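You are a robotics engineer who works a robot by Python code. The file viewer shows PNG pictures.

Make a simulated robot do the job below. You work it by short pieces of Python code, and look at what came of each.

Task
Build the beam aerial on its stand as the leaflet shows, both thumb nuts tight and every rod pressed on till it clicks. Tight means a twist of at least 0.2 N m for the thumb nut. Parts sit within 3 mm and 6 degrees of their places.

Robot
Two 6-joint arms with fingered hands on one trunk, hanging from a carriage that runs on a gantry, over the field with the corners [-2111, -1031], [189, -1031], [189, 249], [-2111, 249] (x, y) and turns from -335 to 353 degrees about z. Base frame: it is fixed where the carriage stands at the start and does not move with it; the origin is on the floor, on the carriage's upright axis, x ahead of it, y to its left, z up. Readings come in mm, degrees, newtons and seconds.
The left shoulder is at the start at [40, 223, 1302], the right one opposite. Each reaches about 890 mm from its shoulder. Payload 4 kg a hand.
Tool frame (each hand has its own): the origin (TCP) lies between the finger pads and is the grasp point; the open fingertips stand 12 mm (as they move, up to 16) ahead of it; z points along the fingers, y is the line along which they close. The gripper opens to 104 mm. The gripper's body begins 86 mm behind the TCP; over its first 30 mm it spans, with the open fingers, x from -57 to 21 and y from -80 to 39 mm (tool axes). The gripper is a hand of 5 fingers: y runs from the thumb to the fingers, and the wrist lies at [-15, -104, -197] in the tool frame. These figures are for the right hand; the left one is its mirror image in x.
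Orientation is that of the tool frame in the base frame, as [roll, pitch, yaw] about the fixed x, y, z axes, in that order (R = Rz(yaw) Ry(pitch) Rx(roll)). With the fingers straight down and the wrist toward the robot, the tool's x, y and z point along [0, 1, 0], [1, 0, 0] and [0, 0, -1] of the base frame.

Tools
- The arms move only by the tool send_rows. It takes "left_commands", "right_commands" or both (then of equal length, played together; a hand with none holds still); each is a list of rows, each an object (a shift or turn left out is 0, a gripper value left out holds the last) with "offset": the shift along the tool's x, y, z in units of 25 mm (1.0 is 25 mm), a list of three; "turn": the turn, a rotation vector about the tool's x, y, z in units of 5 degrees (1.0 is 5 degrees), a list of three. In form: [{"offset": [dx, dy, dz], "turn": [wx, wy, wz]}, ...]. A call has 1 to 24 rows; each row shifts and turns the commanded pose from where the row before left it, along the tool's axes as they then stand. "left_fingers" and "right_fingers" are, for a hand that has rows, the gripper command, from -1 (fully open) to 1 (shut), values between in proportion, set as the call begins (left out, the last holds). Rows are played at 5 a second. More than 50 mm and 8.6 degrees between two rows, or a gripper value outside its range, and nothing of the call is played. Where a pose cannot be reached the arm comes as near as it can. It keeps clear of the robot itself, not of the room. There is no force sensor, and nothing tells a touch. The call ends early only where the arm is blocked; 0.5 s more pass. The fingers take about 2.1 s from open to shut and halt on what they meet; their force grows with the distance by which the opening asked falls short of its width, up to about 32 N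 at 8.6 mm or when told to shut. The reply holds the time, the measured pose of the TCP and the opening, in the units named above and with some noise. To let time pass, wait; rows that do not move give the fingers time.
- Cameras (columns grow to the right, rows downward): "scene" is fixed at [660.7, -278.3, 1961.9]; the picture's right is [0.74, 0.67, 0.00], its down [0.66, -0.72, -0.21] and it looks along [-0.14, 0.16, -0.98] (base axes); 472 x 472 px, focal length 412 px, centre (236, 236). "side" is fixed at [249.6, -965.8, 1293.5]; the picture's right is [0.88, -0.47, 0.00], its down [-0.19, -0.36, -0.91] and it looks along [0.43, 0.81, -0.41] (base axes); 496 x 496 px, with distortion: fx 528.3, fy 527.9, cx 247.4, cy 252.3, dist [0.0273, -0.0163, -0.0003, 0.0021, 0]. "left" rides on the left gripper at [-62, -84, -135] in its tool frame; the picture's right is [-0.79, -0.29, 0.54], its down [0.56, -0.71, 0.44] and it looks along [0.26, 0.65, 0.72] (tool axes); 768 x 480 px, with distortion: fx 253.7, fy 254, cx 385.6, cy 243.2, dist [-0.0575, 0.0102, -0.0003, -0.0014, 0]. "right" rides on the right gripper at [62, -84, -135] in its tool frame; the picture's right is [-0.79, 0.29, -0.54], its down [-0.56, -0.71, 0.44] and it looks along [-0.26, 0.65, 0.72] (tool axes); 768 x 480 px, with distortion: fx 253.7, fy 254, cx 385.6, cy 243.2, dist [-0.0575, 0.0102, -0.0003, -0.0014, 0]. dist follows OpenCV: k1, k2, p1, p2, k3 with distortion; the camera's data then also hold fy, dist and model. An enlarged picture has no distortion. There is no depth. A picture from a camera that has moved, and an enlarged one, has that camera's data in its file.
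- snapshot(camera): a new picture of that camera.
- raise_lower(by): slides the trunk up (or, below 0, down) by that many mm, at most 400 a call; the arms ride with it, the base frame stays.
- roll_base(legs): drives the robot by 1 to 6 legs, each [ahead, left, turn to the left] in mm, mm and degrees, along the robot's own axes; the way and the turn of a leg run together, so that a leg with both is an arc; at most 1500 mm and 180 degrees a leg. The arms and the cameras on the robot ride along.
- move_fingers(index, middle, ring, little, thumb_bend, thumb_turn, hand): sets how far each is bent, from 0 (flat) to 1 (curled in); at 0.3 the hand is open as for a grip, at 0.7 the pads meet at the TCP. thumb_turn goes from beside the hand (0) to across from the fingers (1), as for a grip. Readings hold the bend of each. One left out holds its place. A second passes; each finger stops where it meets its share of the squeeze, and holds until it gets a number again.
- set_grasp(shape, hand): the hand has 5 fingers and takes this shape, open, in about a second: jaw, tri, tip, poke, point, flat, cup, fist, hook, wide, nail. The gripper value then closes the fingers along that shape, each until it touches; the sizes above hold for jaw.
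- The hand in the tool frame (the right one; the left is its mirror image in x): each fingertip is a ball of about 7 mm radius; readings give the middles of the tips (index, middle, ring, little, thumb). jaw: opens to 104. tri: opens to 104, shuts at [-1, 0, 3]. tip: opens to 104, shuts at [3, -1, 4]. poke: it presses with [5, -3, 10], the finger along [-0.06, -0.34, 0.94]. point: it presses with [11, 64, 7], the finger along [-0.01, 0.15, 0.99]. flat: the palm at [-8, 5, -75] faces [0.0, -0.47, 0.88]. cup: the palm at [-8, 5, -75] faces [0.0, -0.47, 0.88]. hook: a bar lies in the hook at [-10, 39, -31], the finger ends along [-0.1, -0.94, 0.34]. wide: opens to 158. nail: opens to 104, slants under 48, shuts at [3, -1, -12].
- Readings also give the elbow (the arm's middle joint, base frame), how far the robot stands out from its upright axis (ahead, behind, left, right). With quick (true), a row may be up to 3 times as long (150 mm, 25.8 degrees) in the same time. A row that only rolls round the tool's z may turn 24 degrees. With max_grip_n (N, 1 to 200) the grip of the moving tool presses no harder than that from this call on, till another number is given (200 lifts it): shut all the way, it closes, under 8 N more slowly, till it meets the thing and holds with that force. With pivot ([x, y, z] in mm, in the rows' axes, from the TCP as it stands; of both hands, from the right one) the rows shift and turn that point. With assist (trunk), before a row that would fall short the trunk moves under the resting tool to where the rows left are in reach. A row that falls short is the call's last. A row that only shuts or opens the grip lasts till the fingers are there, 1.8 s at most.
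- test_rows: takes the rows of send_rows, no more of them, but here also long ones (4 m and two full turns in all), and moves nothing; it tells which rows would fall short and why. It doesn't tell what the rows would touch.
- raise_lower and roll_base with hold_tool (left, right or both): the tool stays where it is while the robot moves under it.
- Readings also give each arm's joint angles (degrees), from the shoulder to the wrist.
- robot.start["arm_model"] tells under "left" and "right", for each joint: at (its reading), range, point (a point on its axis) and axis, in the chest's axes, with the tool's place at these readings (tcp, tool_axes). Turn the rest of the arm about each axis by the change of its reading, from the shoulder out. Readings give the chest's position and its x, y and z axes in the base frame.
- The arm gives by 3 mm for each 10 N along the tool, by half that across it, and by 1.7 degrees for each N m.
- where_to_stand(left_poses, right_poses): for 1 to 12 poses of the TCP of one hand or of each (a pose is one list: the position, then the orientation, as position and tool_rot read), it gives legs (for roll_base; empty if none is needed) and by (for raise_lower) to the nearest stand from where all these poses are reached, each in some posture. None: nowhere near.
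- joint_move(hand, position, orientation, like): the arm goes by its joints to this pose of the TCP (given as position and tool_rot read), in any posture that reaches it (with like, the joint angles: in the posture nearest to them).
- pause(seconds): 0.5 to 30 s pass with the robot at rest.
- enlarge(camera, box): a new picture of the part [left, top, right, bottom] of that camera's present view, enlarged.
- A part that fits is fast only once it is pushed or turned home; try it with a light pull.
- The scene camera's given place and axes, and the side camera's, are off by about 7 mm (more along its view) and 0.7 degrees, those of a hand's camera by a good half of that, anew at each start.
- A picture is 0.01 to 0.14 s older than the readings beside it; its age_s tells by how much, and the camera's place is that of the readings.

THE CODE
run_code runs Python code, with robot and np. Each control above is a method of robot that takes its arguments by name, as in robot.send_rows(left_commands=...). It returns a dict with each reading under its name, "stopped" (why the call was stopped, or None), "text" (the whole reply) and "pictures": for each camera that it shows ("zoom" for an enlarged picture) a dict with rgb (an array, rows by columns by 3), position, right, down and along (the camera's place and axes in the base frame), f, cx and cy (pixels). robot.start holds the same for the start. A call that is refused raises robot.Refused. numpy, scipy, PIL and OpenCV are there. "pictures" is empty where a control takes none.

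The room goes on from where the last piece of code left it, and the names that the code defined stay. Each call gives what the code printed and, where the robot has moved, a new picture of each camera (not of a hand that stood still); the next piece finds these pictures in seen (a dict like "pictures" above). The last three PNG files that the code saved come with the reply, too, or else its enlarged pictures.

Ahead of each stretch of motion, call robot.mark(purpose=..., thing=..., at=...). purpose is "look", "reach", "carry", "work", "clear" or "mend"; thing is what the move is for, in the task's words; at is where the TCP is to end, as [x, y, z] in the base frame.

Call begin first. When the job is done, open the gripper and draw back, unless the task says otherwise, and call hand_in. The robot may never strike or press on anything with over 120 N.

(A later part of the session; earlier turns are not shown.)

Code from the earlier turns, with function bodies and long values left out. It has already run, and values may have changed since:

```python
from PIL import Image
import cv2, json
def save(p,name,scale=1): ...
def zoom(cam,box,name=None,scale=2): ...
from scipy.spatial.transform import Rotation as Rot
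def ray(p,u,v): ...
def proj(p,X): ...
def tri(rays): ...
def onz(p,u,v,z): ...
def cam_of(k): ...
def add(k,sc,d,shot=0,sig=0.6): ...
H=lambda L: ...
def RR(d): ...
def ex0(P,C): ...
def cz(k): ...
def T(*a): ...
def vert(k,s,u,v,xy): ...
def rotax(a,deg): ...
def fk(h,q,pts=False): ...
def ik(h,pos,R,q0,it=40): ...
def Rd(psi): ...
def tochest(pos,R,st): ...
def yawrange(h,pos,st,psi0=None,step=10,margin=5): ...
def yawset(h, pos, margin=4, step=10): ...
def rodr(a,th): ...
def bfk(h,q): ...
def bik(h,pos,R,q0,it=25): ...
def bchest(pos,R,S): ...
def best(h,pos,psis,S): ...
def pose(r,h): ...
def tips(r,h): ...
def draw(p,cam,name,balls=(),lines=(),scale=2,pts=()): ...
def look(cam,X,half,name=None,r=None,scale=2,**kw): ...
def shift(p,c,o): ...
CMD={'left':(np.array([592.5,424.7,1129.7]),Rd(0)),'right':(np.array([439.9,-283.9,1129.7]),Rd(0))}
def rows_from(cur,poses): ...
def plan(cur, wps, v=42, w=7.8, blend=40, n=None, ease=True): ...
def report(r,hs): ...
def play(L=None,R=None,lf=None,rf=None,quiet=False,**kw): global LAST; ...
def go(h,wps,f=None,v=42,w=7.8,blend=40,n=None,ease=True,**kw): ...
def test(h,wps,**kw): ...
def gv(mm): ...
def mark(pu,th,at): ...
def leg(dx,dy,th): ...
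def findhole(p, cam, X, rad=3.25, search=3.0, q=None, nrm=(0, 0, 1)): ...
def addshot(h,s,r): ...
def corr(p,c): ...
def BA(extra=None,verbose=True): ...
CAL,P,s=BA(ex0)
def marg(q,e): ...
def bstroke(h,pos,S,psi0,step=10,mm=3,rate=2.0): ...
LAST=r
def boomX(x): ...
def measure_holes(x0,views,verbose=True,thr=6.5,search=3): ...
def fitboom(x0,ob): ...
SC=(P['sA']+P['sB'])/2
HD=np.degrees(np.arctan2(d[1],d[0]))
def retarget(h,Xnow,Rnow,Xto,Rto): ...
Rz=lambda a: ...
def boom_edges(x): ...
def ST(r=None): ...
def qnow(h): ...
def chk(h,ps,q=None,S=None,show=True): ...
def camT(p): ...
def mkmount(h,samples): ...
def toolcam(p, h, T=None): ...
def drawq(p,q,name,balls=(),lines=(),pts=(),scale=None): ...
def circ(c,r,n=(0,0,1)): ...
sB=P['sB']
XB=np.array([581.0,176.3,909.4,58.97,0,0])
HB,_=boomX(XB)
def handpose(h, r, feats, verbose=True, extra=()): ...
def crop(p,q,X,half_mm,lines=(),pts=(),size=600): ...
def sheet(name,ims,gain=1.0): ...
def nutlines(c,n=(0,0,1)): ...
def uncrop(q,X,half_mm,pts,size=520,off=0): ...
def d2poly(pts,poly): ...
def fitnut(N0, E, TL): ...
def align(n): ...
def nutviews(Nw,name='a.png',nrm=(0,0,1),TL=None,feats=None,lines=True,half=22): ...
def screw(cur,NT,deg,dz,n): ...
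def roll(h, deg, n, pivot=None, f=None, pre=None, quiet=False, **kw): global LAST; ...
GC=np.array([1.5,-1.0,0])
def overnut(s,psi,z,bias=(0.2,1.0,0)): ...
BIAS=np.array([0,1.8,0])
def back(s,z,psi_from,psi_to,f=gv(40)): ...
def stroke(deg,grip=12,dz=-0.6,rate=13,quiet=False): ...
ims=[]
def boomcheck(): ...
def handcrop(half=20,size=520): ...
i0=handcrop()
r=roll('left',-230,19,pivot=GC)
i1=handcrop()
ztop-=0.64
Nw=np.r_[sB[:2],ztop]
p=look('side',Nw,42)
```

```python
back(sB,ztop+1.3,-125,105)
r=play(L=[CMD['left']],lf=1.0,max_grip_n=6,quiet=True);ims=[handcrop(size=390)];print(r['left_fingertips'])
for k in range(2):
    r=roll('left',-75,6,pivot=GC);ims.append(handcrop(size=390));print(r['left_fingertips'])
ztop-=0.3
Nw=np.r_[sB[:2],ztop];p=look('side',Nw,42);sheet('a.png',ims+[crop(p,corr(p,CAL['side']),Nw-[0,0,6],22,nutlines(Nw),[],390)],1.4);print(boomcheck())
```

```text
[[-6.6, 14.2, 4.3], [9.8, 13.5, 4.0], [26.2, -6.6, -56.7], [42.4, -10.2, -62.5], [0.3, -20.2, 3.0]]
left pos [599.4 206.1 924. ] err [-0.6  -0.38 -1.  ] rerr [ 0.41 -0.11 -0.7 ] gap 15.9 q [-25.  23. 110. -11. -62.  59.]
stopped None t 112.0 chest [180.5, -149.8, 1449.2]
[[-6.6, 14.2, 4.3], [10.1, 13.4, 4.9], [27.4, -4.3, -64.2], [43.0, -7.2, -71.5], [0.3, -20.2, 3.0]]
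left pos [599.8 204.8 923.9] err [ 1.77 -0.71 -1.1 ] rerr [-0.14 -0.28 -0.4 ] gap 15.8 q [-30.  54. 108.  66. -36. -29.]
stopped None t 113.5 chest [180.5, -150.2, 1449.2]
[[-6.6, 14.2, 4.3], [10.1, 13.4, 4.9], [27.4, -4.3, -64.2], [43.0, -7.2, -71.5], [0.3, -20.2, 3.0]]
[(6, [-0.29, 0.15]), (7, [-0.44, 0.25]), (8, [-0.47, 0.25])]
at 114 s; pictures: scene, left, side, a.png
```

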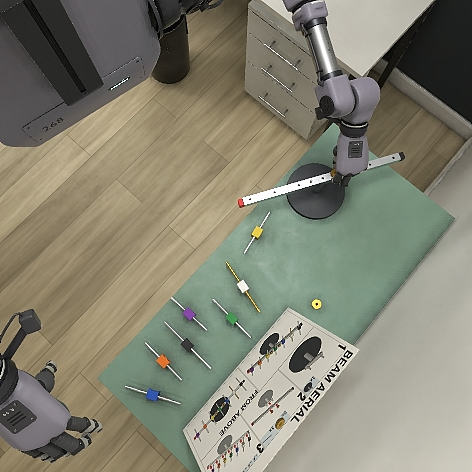

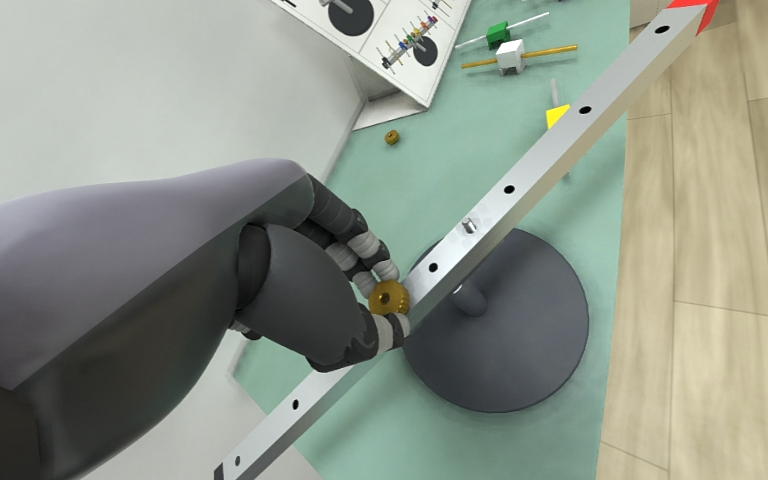

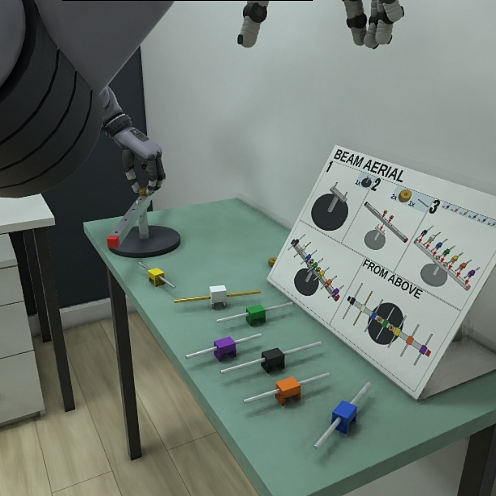

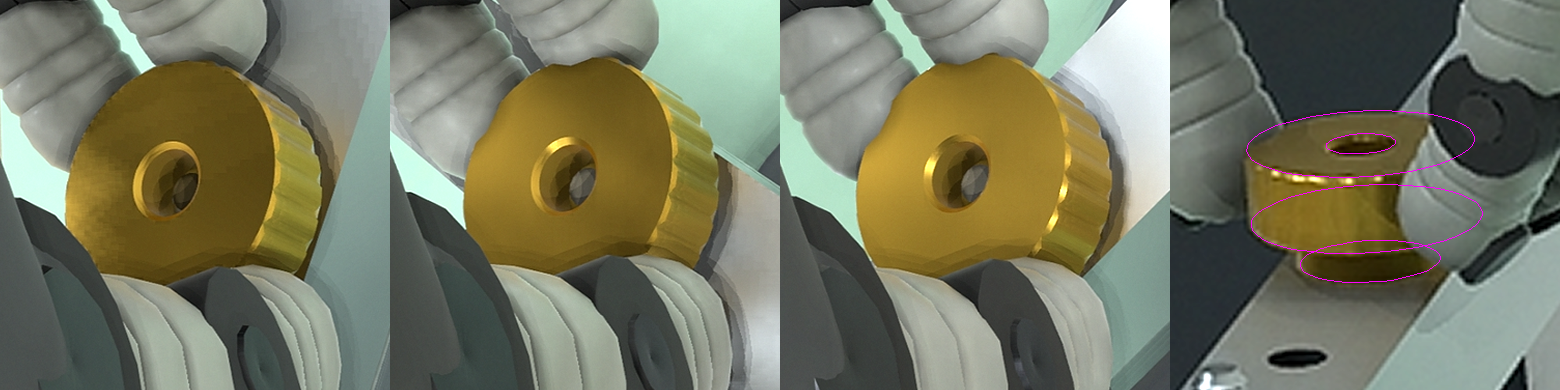

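```python
def sidecrop(Nw,size=390,half=18):
    p=look('side',Nw,42);return crop(p,corr(p,CAL['side']),Nw-[0,0,6],half,[],[],size)
r=play(L=[CMD['left']],lf=1.0,max_grip_n=28,quiet=True);ims=[handcrop(size=390)];print(r['left_fingertips'],boomcheck());im2=[sidecrop(Nw)]
for k in range(3):
    r=roll('left',-11,3,pivot=GC);ims.append(handcrop(size=390));im2.append(sidecrop(Nw));bc=boomcheck();print(r['left_fingertips'],bc)
    if len(bc)<3 or np.linalg.norm(bc[-1][1])>2:break
sheet('a.png',ims,1.4);sheet('b.png',im2,1.6)
```

```text
[[-6.6, 14.2, 4.3], [10.0, 12.4, 4.1], [27.2, -5.3, -64.6], [43.3, -7.0, -70.2], [0.4, -17.4, 3.7]] [(6, [-0.29, 0.15]), (7, [-0.44, 0.25]), (8, [-0.47, 0.25])]
left pos [599.6 204.9 923.6] err [ 1.9  -0.71 -1.4 ] rerr [-0.14  0.03 -0.5 ] gap 12.9 q [-26.  55. 105.  78. -43. -47.]
stopped None t 115.2 chest [180.7, -150.0, 1449.2]
[[-6.6, 14.2, 4.3], [10.0, 12.4, 4.1], [27.1, -3.9, -64.9], [43.3, -7.0, -71.1], [0.4, -17.4, 3.7]] [(6, [-0.32, 0.19]), (7, [-0.45, 0.27]), (8, [-0.55, 0.27])]
left pos [599.4 205.1 923.5] err [ 2.   -0.67 -1.5 ] rerr [-0.12 -0.49 -0.  ] gap 13.0 q [-22.  55. 102.  85. -51. -61.]
stopped None t 116.0 chest [180.3, -150.1, 1450.1]
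[[-6.6, 14.2, 4.3], [10.0, 12.4, 4.1], [27.1, -3.9, -64.9], [43.3, -7.0, -71.1], [-1.2, -18.4, 2.5]] [(6, [-0.34, 0.17]), (7, [-0.51, 0.28]), (8, [-0.71, 0.42])]
left pos [599.5 205.2 923.5] err [ 2.37 -0.79 -1.5 ] rerr [-0.18 -0.14 -0.3 ] gap 12.9 q [-17.  52.  98.  87. -62. -73.]
stopped None t 117.0 chest [180.3, -150.3, 1450.1]
[[-6.6, 14.2, 4.3], [10.0, 12.4, 4.1], [27.1, -3.9, -64.9], [43.3, -7.0, -71.1], [-1.2, -18.4, 2.5]] [(6, [-0.4, 0.18]), (7, [-0.54, 0.28]), (8, [-0.76, 0.43])]
at 117 s; pictures: scene, left, side, a.png, b.png
```

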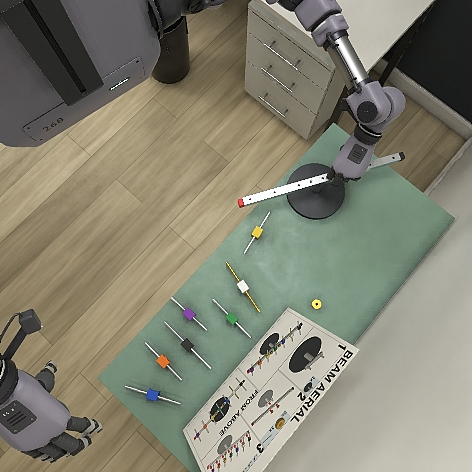

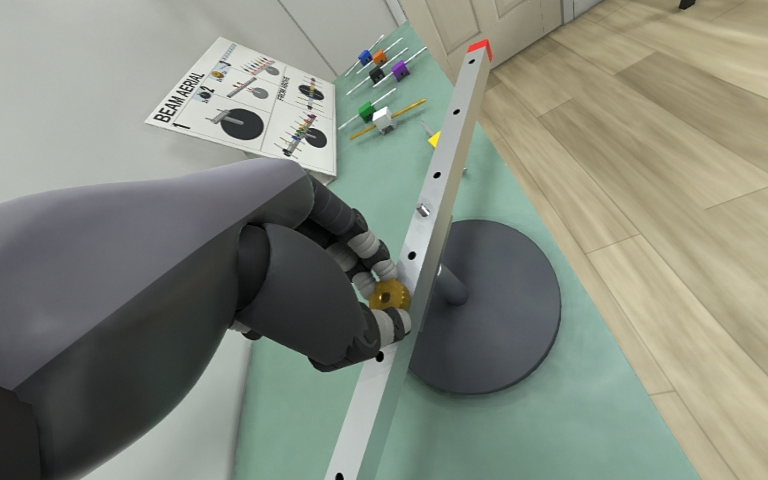

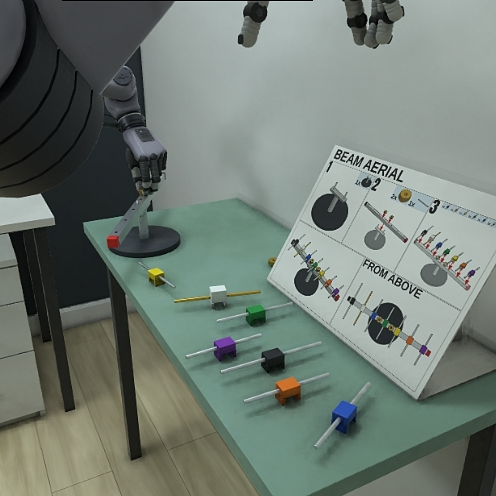

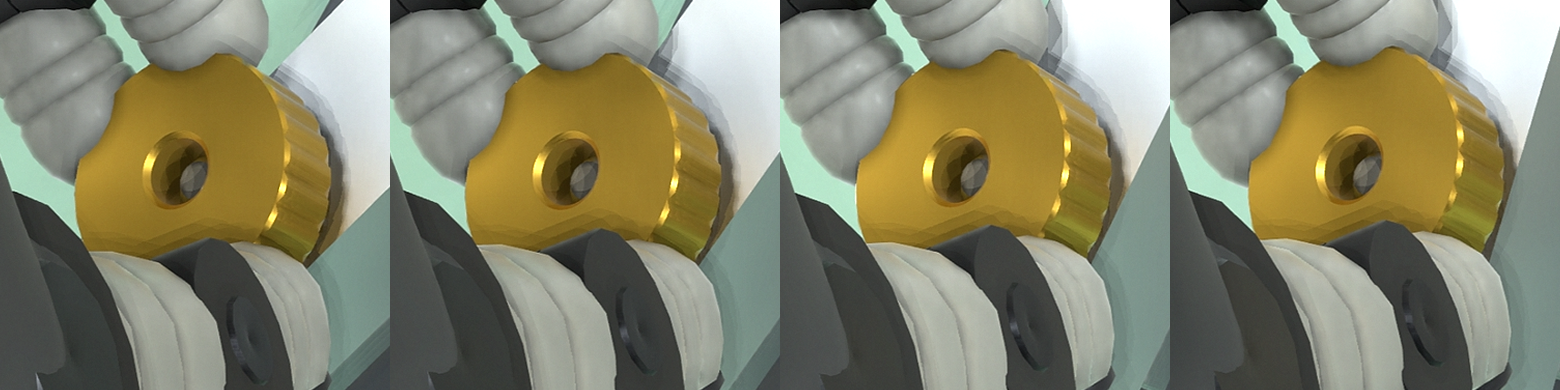

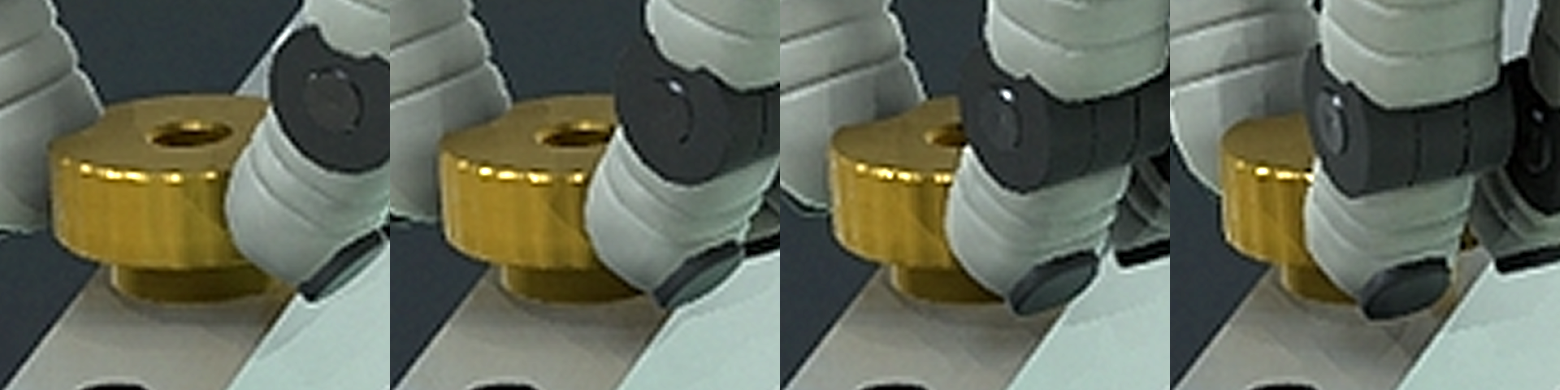

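```python
def rimcrop():
    Nt=np.array([2.0,-1.5,0.5]);base=robot.snapshot(camera='left')['pictures']['left'];u,v=proj(toolcam(base,'left'),Nt+[0,0,5])
    p=zoom('left',[int(u-64),int(v-40),int(u+64),int(v+40)]);return crop(p,toolcam(p,'left'),Nt+[0,0,5],17,[],[],680)[:,380:]
ims=[rimcrop()]
for k in range(4):
    r=roll('left',-9,3,pivot=GC);ims.append(rimcrop());bc=boomcheck();print(r['left_fingertips'],bc)
    if len(bc)<3 or np.linalg.norm(bc[-1][1])>2.5:break
sheet('a.png',ims,1.4)
```

```text
left pos [603.9 201.2 925.9] err [ 6.96 -5.    0.9 ] rerr [-0.27 -0.71 -0.7 ] gap 8.5 q [-12.  50.  95.  87. -71. -81.]
stopped None t 118.0 chest [182.1, -151.7, 1449.5]
[[-5.8, 10.1, 2.9], [9.9, 4.5, 2.1], [27.1, -3.9, -64.9], [43.3, -7.0, -71.1], [8.4, 0.1, -2.9]] [(6, [-1.03, 0.77]), (7, [-0.46, 0.44]), (8, [0.05, 0.22])]
left pos [601.3 197.5 926.6] err [ 4.51 -8.94  1.6 ] rerr [-1.07 -0.59 -0.61] gap 0.3 q [ -8.  48.  93.  86. -80. -88.]
stopped None t 119.1 chest [181.1, -152.5, 1448.5]
[[-6.4, 5.6, 4.0], [9.8, 3.5, 4.0], [27.1, -3.9, -64.9], [43.3, -7.0, -71.1], [7.2, 1.9, -1.5]] [(6, [-0.03, 1.14]), (7, [0.95, 0.59]), (8, [1.96, -0.05])]
left pos [596.4 200.1 927.4] err [-0.28 -6.6   2.4 ] rerr [-0.85 -0.08 -0.9 ] gap 0.3 q [ -4.  45.  90.  83. -89. -96.]
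stopped None t 120.2 chest [180.7, -151.9, 1449.2]
[[-5.7, 1.3, 2.5], [9.8, 3.5, 4.0], [27.1, -3.9, -64.9], [43.3, -7.0, -71.1], [7.2, 1.9, -1.5]] []
at 120 s; pictures: scene, left, side, a.png
```

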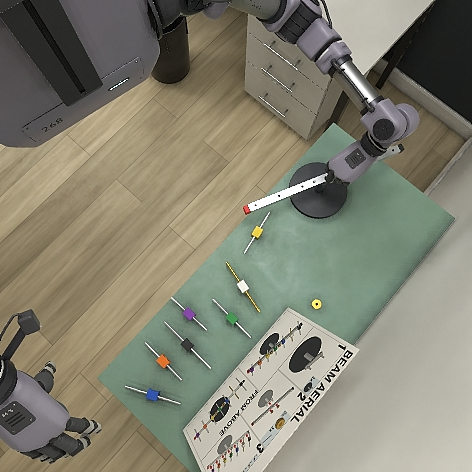

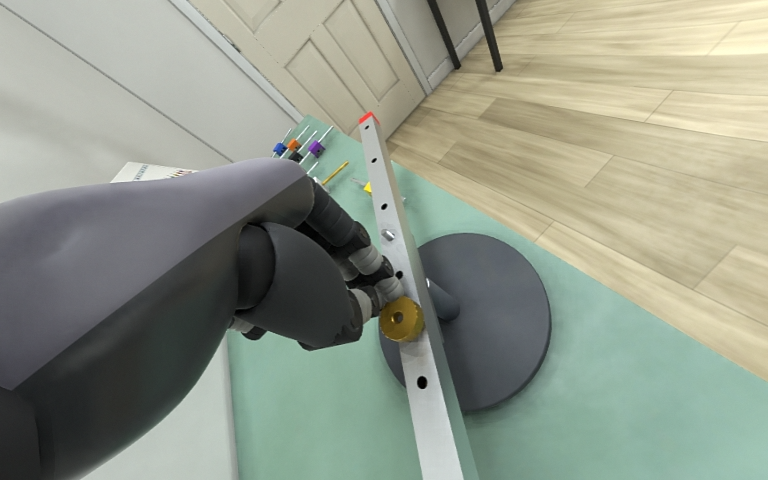

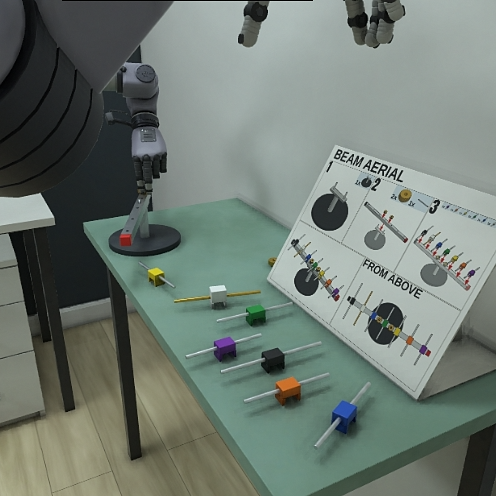

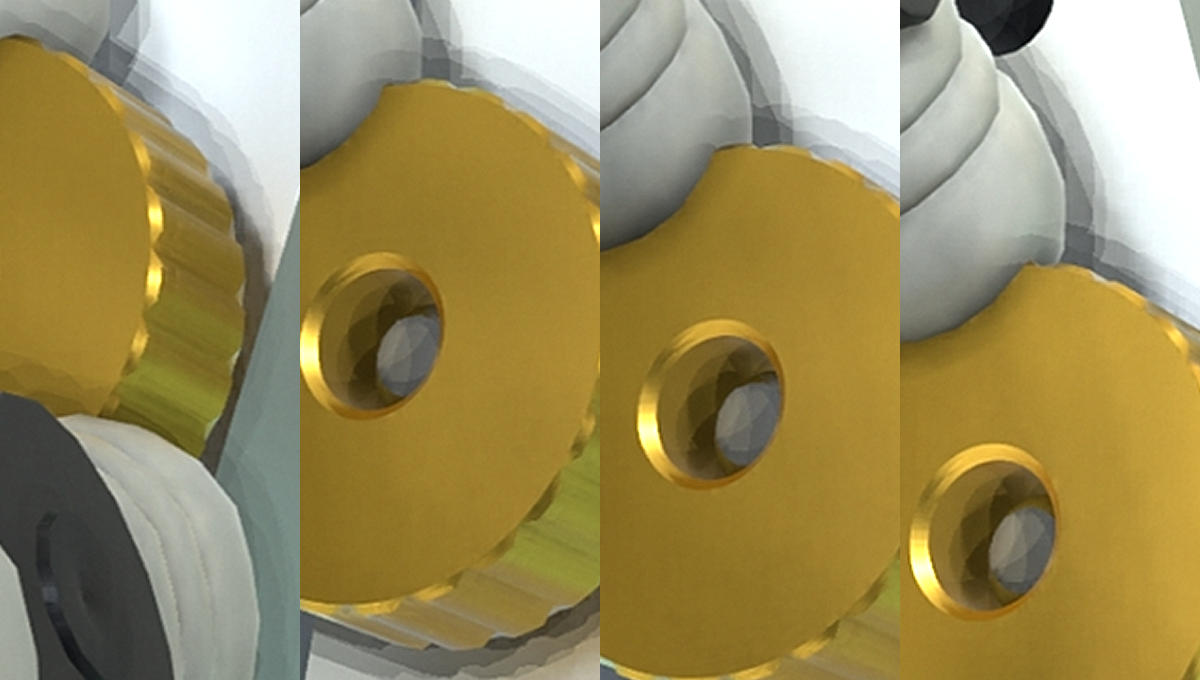

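```python
p,R=CMD['left'];mark('mend','thumb nut',p+[-1,-8,22])
r=go('left',[(p+[-1,-7.5,2],R),(p+[-1,-8,22],R)],v=[5,10],blend=3)
pz=zoom('scene',[232,135,412,235],'a.png',2);pz2=look('side',SC+[-40,-70,-20],50,'b.png')
print(r['left_fingertips'])
```

```text
left pos [595.6 198.7 946.5] err [-0.08  0.   -0.5 ] rerr [-0.29  0.08 -0.7 ] gap 0.3 q [ -6.  48.  95.  85. -87. -92.]
stopped None t 121.7 chest [179.9, -148.9, 1449.4]
[[-5.3, -9.1, -2.5], [9.3, 2.4, 4.1], [27.1, -3.9, -64.9], [43.3, -7.0, -71.1], [6.4, 1.2, -1.0]]
at 122 s; pictures: scene, left, side, a.png, b.png
```

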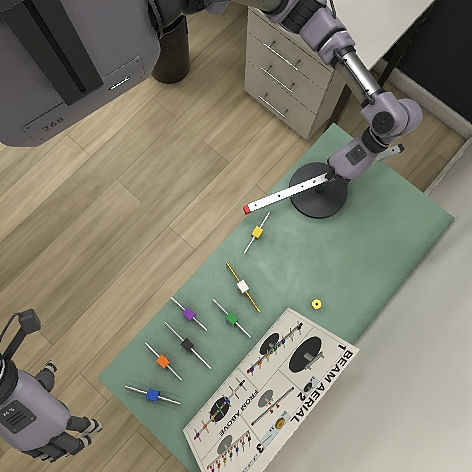

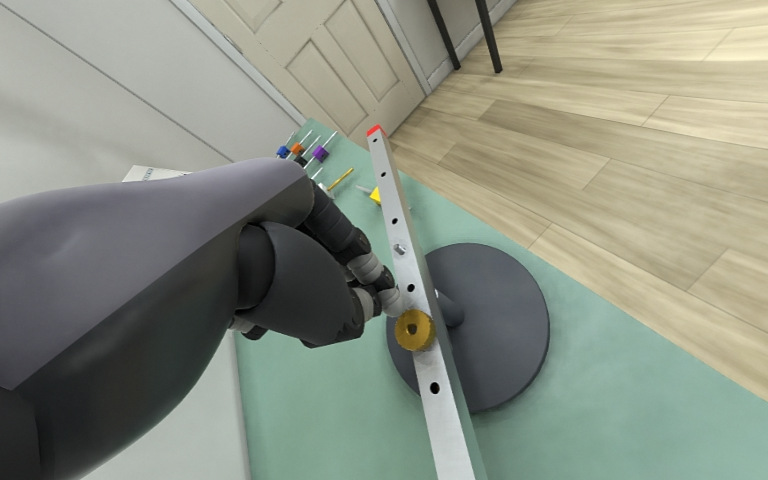

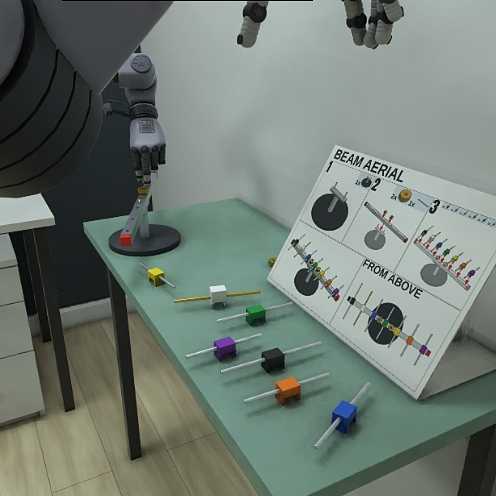

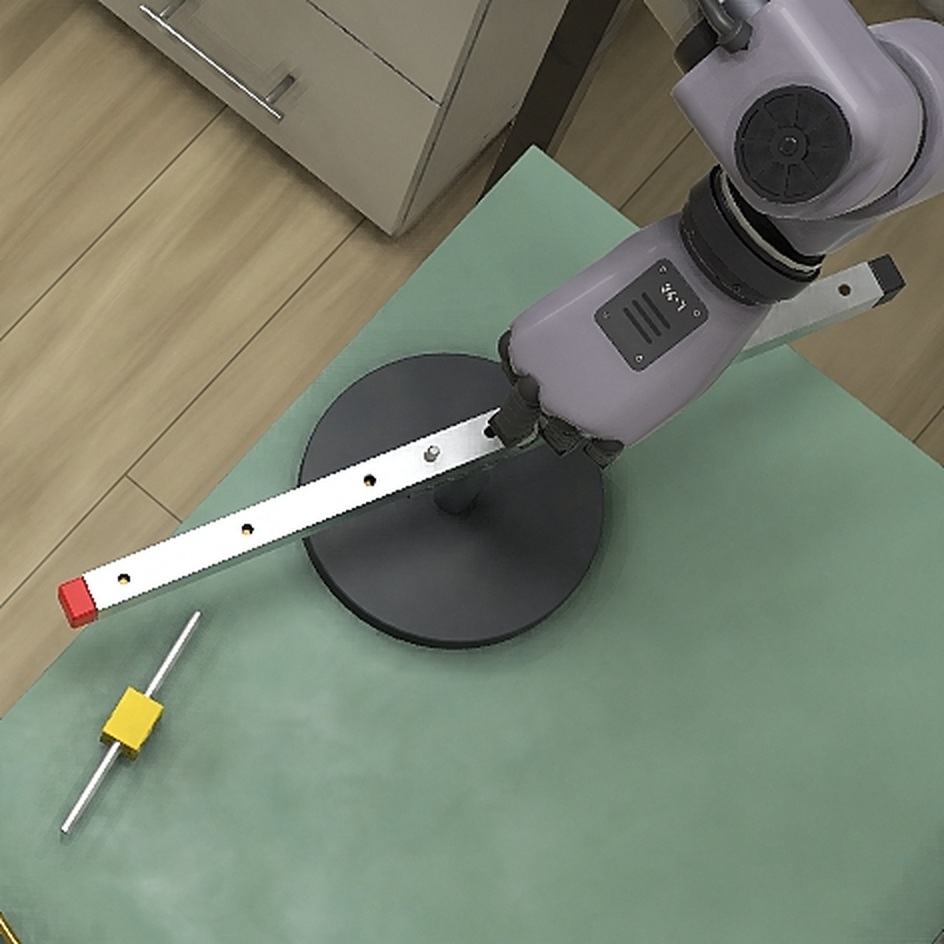

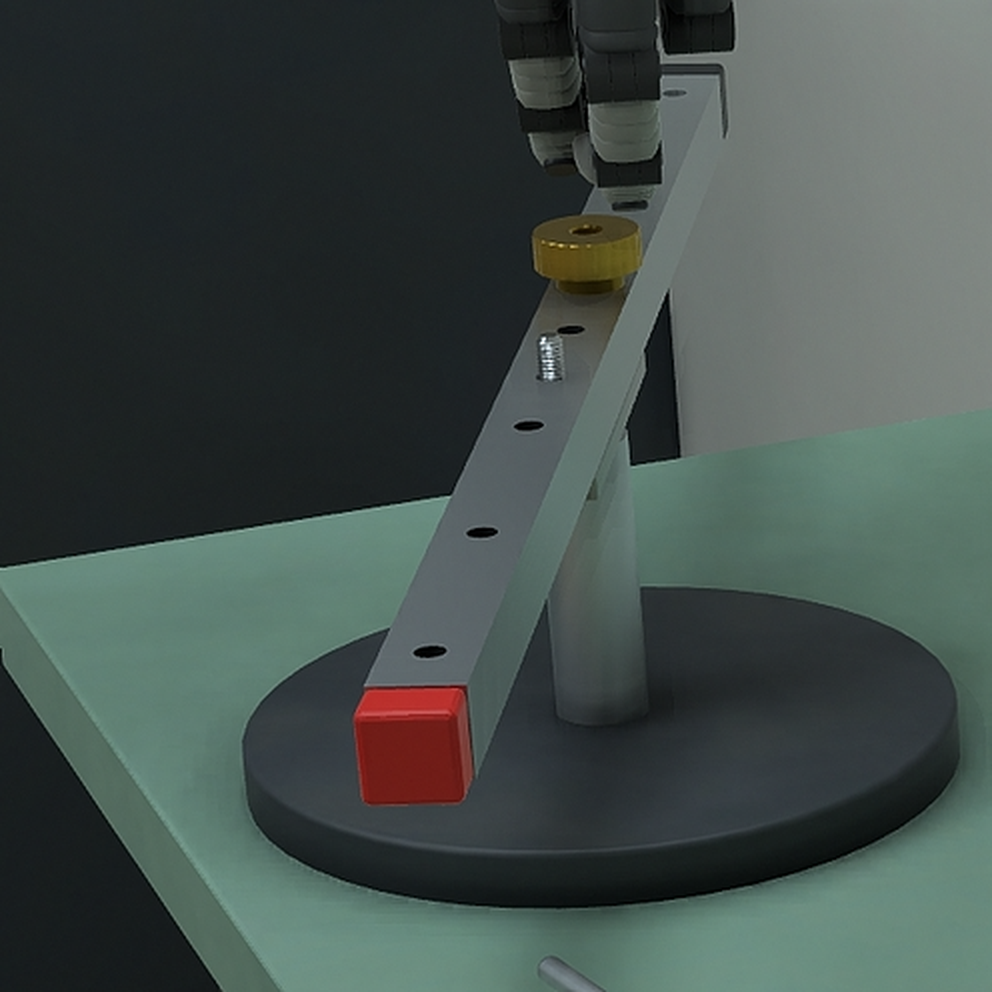

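```python
q=corr(pz,CAL['scene']);a=onz(q,124/2,579/2,909.4);b=onz(q,846/2,290/2,909.4);d=b-a
x0=np.r_[(a+b)/2,np.degrees(np.arctan2(d[1],d[0])),0,0];print(x0,np.linalg.norm(d))
ob=measure_holes(x0,[('scene',[6,7,8],50),('scene',[0],39),('side',[4,6,7,8],42)],search=2);XB=fitboom(x0,ob)
HB,RB=boomX(XB);sB=HB[3]+[0,0,10.1];sA=HB[5]+[0,0,10.1];print(sA,sB,'moved',XB[:2]-SC[:2],XB[3]-HD)
TL=handpose('left',LAST,[(HB[2],3.25),(HB[4],3.25),(HB[6],3.25)]);print(CMD['left'][0]-TL[0],np.degrees(Rot.from_matrix(TL[1]@CMD['left'][1].T).as_rotvec()))
Nw=np.r_[sB[:2],923.2];p=look('side',Nw,42);sheet('a.png',[crop(p,corr(p,CAL['side']),Nw-[0,0,6],18,nutlines(Nw),[],700),crop(p,corr(p,CAL['side']),Nw-[0,0,6],18,[],[],700)],1.5)
```

```text
[584.78 183.71 909.4   64.54   0.     0.  ] 409.32711961100364
scene 6 [-0.7  0.1] 12.8 [-0.22 -0.32  0.  ]
scene 7 [-0.6  0.2] 11.8 [-0.17 -0.33  0.  ]
scene 8 [-0.7  0.3] 11.5 [-0.17 -0.4   0.  ]
scene 0 [-0.7 -0.2] 9.6 [-0.31 -0.13  0.  ]
side 4 [-0.9  0.5] 6.9 [-0.52 -0.46  0.  ]
side 6 [-0.7  0.7] 7.7 [-0.47 -0.6   0.  ]
side 7 [-0.5  0.9] 8.1 [-0.42 -0.8   0.  ]
side 8 [-0.2  1. ] 8.3 [-0.31 -0.86  0.  ]
boom [584.48 183.48 909.32  64.56  -0.05] res mm 0.15
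[569.85 152.73 919.39] [599.1  214.23 919.45] moved [3.55 7.29] 5.36251000624506
  feat [613.73 244.98 909.38] [-2.31 20.71] 12.0
  feat [584.48 183.48 909.32] [-2.81  8.91] 11.7
  feat [555.23 121.98 909.26] [-3.38  3.93] 12.6
hand [594.71 197.01 944.88] corr [-0.01  0.01  0.04 -0.89 -1.69 -1.62] n 3 res 0.08
[0.97 1.69 2.12] [-0.3   0.08 -0.66]
at 122 s; pictures: a.png
```

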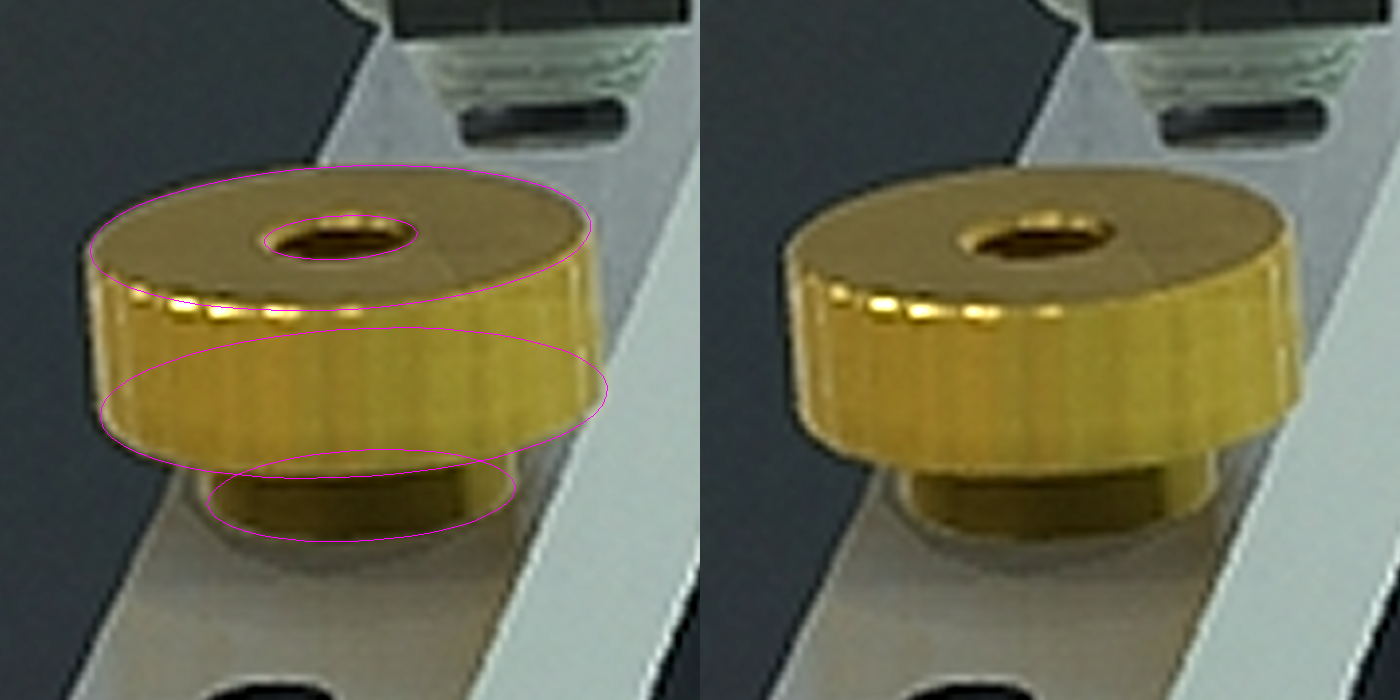

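```python
GC=np.array([1.0,-1.0,0]);BIAS=np.array([0.2,1.7,0])
tg=overnut(sB,-3,922.8,BIAS)
ps=plan(CMD['left'],[(tg[0]+[0,0,24],Rd(-25)),(tg[0]+[0,0,12],tg[1]),tg],v=[20,10,6],blend=8);chk('left',ps)
mark('mend','thumb nut',tg[0])
r=play(L=ps,lf=gv(40));print(r['left_fingertips'])
FE=[(HB[i],3.25) for i in(4,6,7,1)]
TL=handpose('left',r,FE);print('nut in tool',TL[1].T@(Nw-TL[0]))
p=look('side',Nw,42);sheet('a.png',[handcrop(half=32),crop(p,corr(p,CAL['side']),Nw-[0,0,6],40,[],[],520)],1.5)
```

```text
left 17 rows; max err 0.0 min margin [29. 61. 31. 75. 32. 84.] min|J6| 31.0 max step 14.0 end [-32.  38. 111.  13. -42.  33.]
left pos [599.8 214.5 921.4] err [-0.45 -0.38 -1.4 ] rerr [-0.3   0.02 -0.5 ] gap 38.1 q [-32.  39. 110.  14. -41.  33.]
stopped None t 125.5 chest [179.9, -149.0, 1449.4]
[[-7.9, 28.4, 4.1], [9.8, 26.7, 4.1], [25.6, -7.3, -55.7], [42.3, -9.7, -62.6], [-0.4, -28.3, 4.1]]
  feat [584.48 183.48 909.32] [-14.4   -1.11] 13.2
  feat [555.23 121.98 909.26] [-8.34 -1.52] 13.6
  feat [642.98 306.48 909.44] [7.95 4.62] 1.2
hand [599.74 213.67 919.59] corr [ 0.   -0.    0.05 -0.06 -0.83 -1.81] n 2 res 0.07
nut in tool [ 0.51 -0.67 -3.61]
at 126 s; pictures: scene, left, side, a.png
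```

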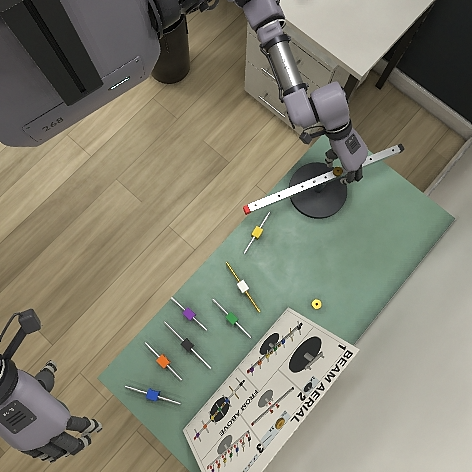

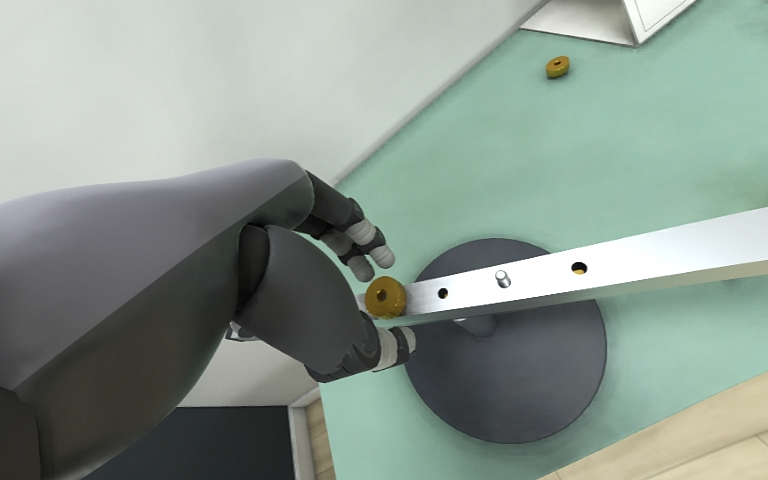

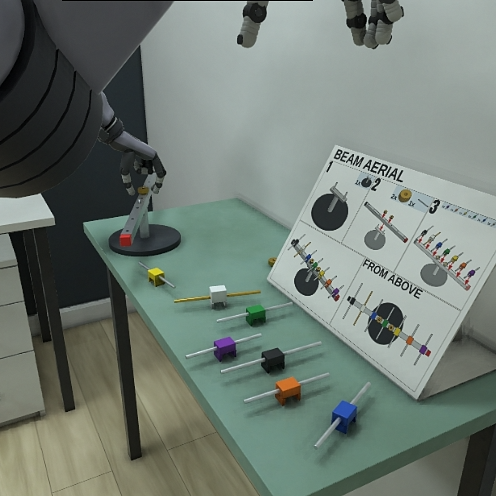

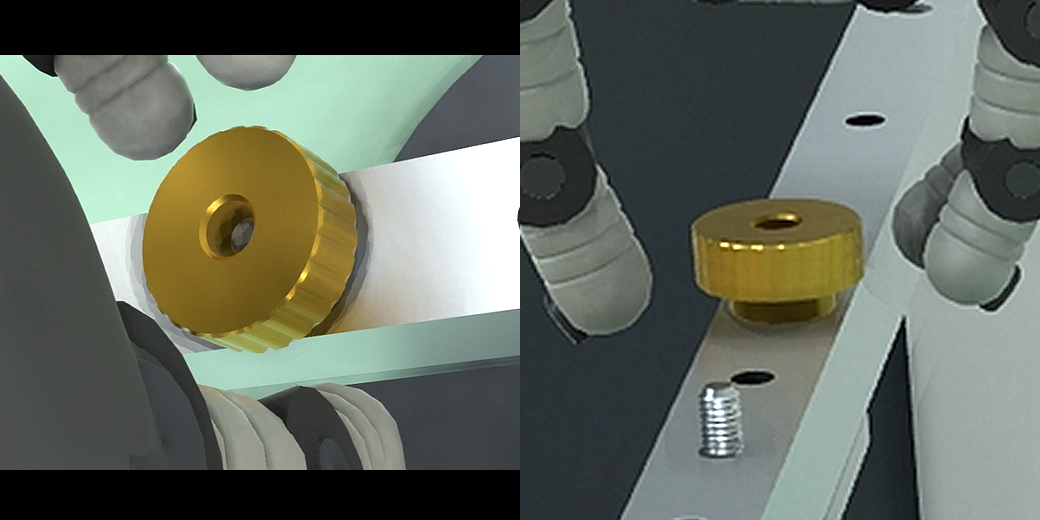

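```python
def knurl(Nw,TL,a0=None,span=110):
    p=look('left',Nw-[0,0,5],64);q=toolcam(p,'left',TL)
    dv=q['position']-Nw;ac=np.degrees(np.arctan2(dv[1],dv[0]))
    A=np.arange(a0,a0+span,0.125) ;zz=np.linspace(2,-10,70)
    def pt(a,z):
        rr=12.85-max(z,0);return np.c_[Nw[0]+rr*np.cos(np.radians(a)),Nw[1]+rr*np.sin(np.radians(a)),Nw[2]+min(z,0)+0*a]
    UV=np.array([proj(q,pt(A,z)) for z in zz]).astype(np.float32)-0.5
    return cv2.remap(p['rgb'],UV[...,0],UV[...,1],cv2.INTER_CUBIC),ac
def yaw_of(TL): return np.degrees(np.arctan2(TL[1][1,1],TL[1][0,1]))
def handyaw(h,r,feats):
    # yaw of the hand against the boom, from the hand camera alone
    p0,R0=pose(r,h);base=robot.snapshot(camera=h)['pictures'][h];Y=[]
    for X,rad in feats:
        q=toolcam(base,h,(p0,R0));u,v=proj(q,X);u=np.clip(u,66,702);v=np.clip(v,41,439)
        p=zoom(h,[int(u-65),int(v-40),int(u+65),int(v+40)]);q=toolcam(p,h,(p0,R0))
        uv,d,sc=findhole(p,h,X,rad,search=3,q=q);Y.append(onz(q,*uv,X[2]))
    d=Y[-1]-Y[0];d0=feats[-1][0]-feats[0][0]
    return yaw_of((p0,R0))+(np.degrees(np.arctan2(d0[1],d0[0])-np.arctan2(d[1],d[0]))+180)%360-180
FE=[(HB[i],3.25) for i in(4,6)]
def state(Nw,a0):
    TL=handpose('left',LAST,FE,verbose=False);im,ac=knurl(Nw,TL,a0)
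    print('yaw cmd %.2f seen %.2f read %.2f'%(yaw_of(CMD['left']),handyaw('left',LAST,FE),yaw_of(pose(LAST,'left'))),'nut',TL[1].T@(Nw-TL[0]),'gap',LAST['left_finger_gap'],[LAST['left_fingertips'][i] for i in(0,1,4)],'boom',boomcheck()[-1:])
    return im
STR=[state(Nw,-175)]
r=play(L=[CMD['left']],lf=1.0,max_grip_n=20,quiet=True);STR.append(state(Nw,-175));HC=[handcrop(size=390)]
for k in range(3):
    r=roll('left',-5,2,pivot=GC,quiet=True);STR.append(state(Nw,-175));HC.append(handcrop(size=390))
    if r['left_finger_gap']<12 or r['left_fingertips'][4][1]>-15: break
Image.fromarray(np.clip(np.vstack(STR)*1.4,0,255).astype(np.uint8)).save('a.png');sheet('b.png',HC,1.4)
```

```text
yaw cmd -3.00 seen -3.40 read -3.50 nut [ 0.54 -0.61 -3.51] gap 38.1 [[-7.9, 28.4, 4.1], [9.8, 26.7, 4.1], [-0.4, -28.3, 4.1]] boom [(8, [0.04, -0.13])]
yaw cmd -3.00 seen -3.71 read -3.80 nut [ 1.45 -0.83 -3.71] gap 16.4 [[-7.3, 14.9, 3.1], [10.0, 16.5, 4.1], [1.2, -17.1, 3.2]] boom [(8, [0.14, -0.15])]
yaw cmd -8.00 seen -8.36 read -8.40 nut [ 1.18 -0.2  -3.52] gap 15.9 [[-7.0, 15.0, 4.3], [10.1, 16.0, 4.3], [-0.4, -17.5, 2.5]] boom [(8, [0.13, -0.14])]
yaw cmd -13.00 seen -13.18 read -13.30 nut [ 0.55 -0.34 -2.93] gap 14.9 [[-7.2, 14.9, 4.7], [10.5, 14.3, 3.3], [-0.3, -17.2, 2.7]] boom [(8, [-0.09, 0.01])]
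yaw cmd -18.00 seen -18.05 read -18.20 nut [ 1.81 -0.55 -3.25] gap 14.9 [[-7.1, 13.5, 3.6], [10.3, 15.4, 3.1], [-0.3, -17.2, 2.7]] boom [(8, [-0.15, -0.01])]
at 130 s; pictures: scene, left, side, a.png, b.png
```

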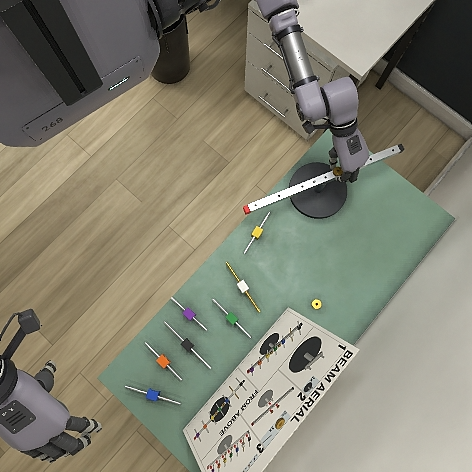

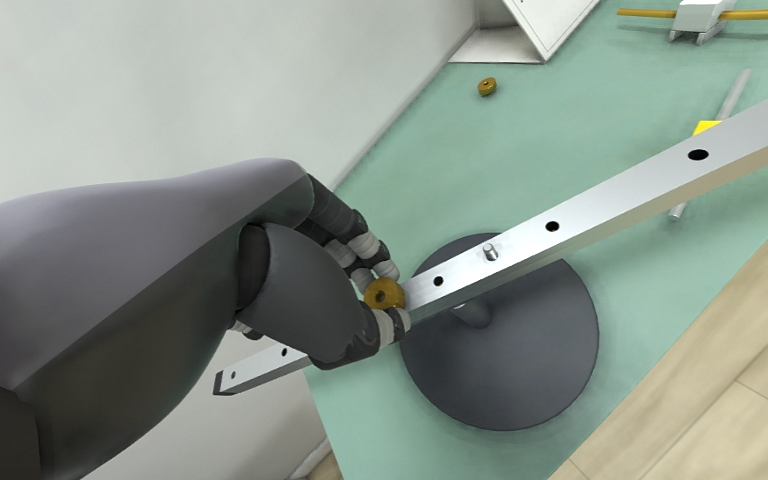

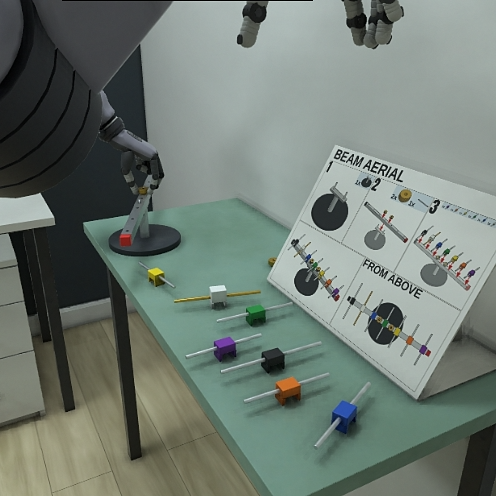

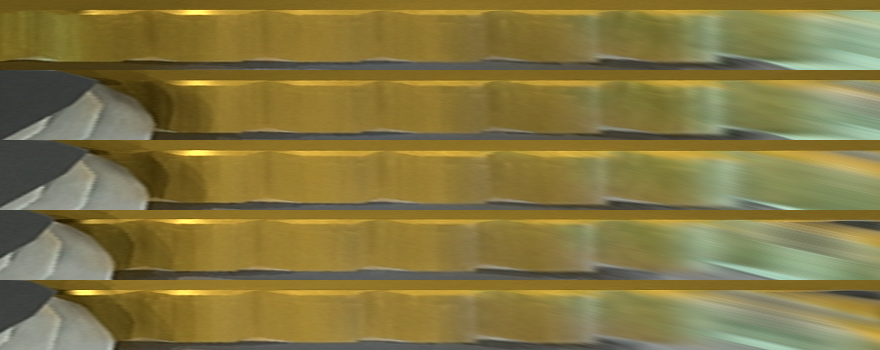

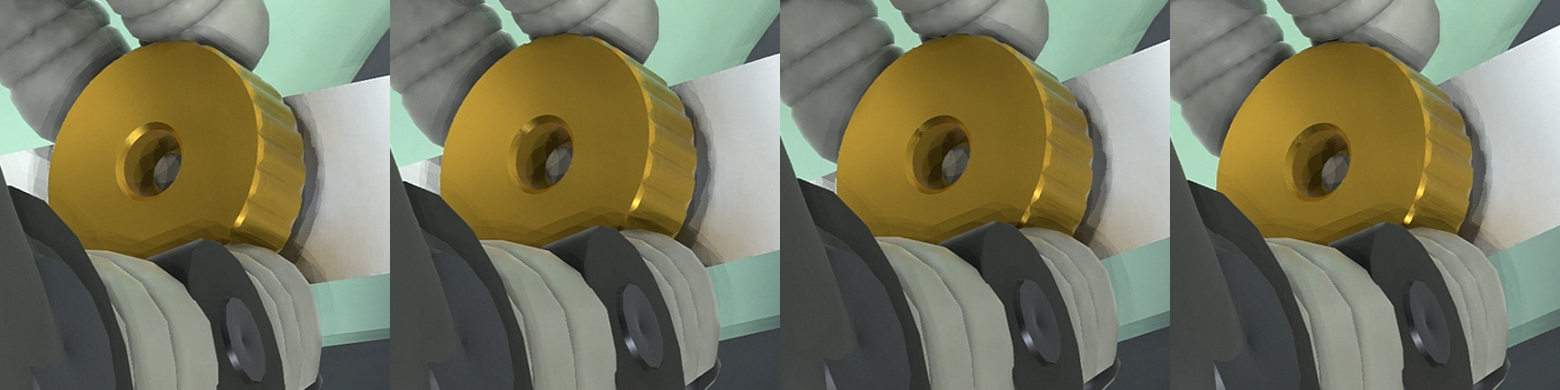

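```python
STR=STR[-1:];HC=[]
r=roll('left',-4,2,pivot=GC,f=1.0,max_grip_n=30,pre=[CMD['left']],quiet=True);STR.append(state(Nw,-175));HC.append(handcrop(size=390))
if r['left_finger_gap']>10 and r['left_fingertips'][4][1]<-14:
    r=roll('left',-4,2,pivot=GC,quiet=True);STR.append(state(Nw,-175));HC.append(handcrop(size=390))
mark('clear','thumb nut',CMD['left'][0])
r=play(L=[CMD['left']],lf=gv(44),quiet=True);STR.append(state(Nw,-175));HC.append(handcrop(size=390))
Image.fromarray(np.clip(np.vstack(STR)*1.4,0,255).astype(np.uint8)).save('a.png');sheet('b.png',HC,1.4)
```

```text
yaw cmd -22.00 seen -22.10 read -22.10 nut [ 3.63 -0.38 -3.13] gap 13.7 [[-7.1, 12.5, 4.0], [10.3, 15.4, 3.1], [0.0, -16.6, 2.5]] boom [(8, [-0.13, 0.04])]
yaw cmd -26.00 seen -25.84 read -26.00 nut [ 3.74 -0.27 -2.73] gap 13.8 [[-7.1, 12.5, 4.0], [10.3, 15.4, 3.1], [-1.6, -17.4, 3.5]] boom [(8, [-0.15, 0.02])]
yaw cmd -26.00 seen -26.36 read -26.60 nut [ 1.51 -0.51 -2.83] gap 44.0 [[-7.6, 28.5, 3.3], [10.8, 30.2, 3.9], [-0.4, -29.8, 2.9]] boom [(8, [-0.03, -0.02])]
at 134 s; pictures: scene, left, side, a.png, b.png
```

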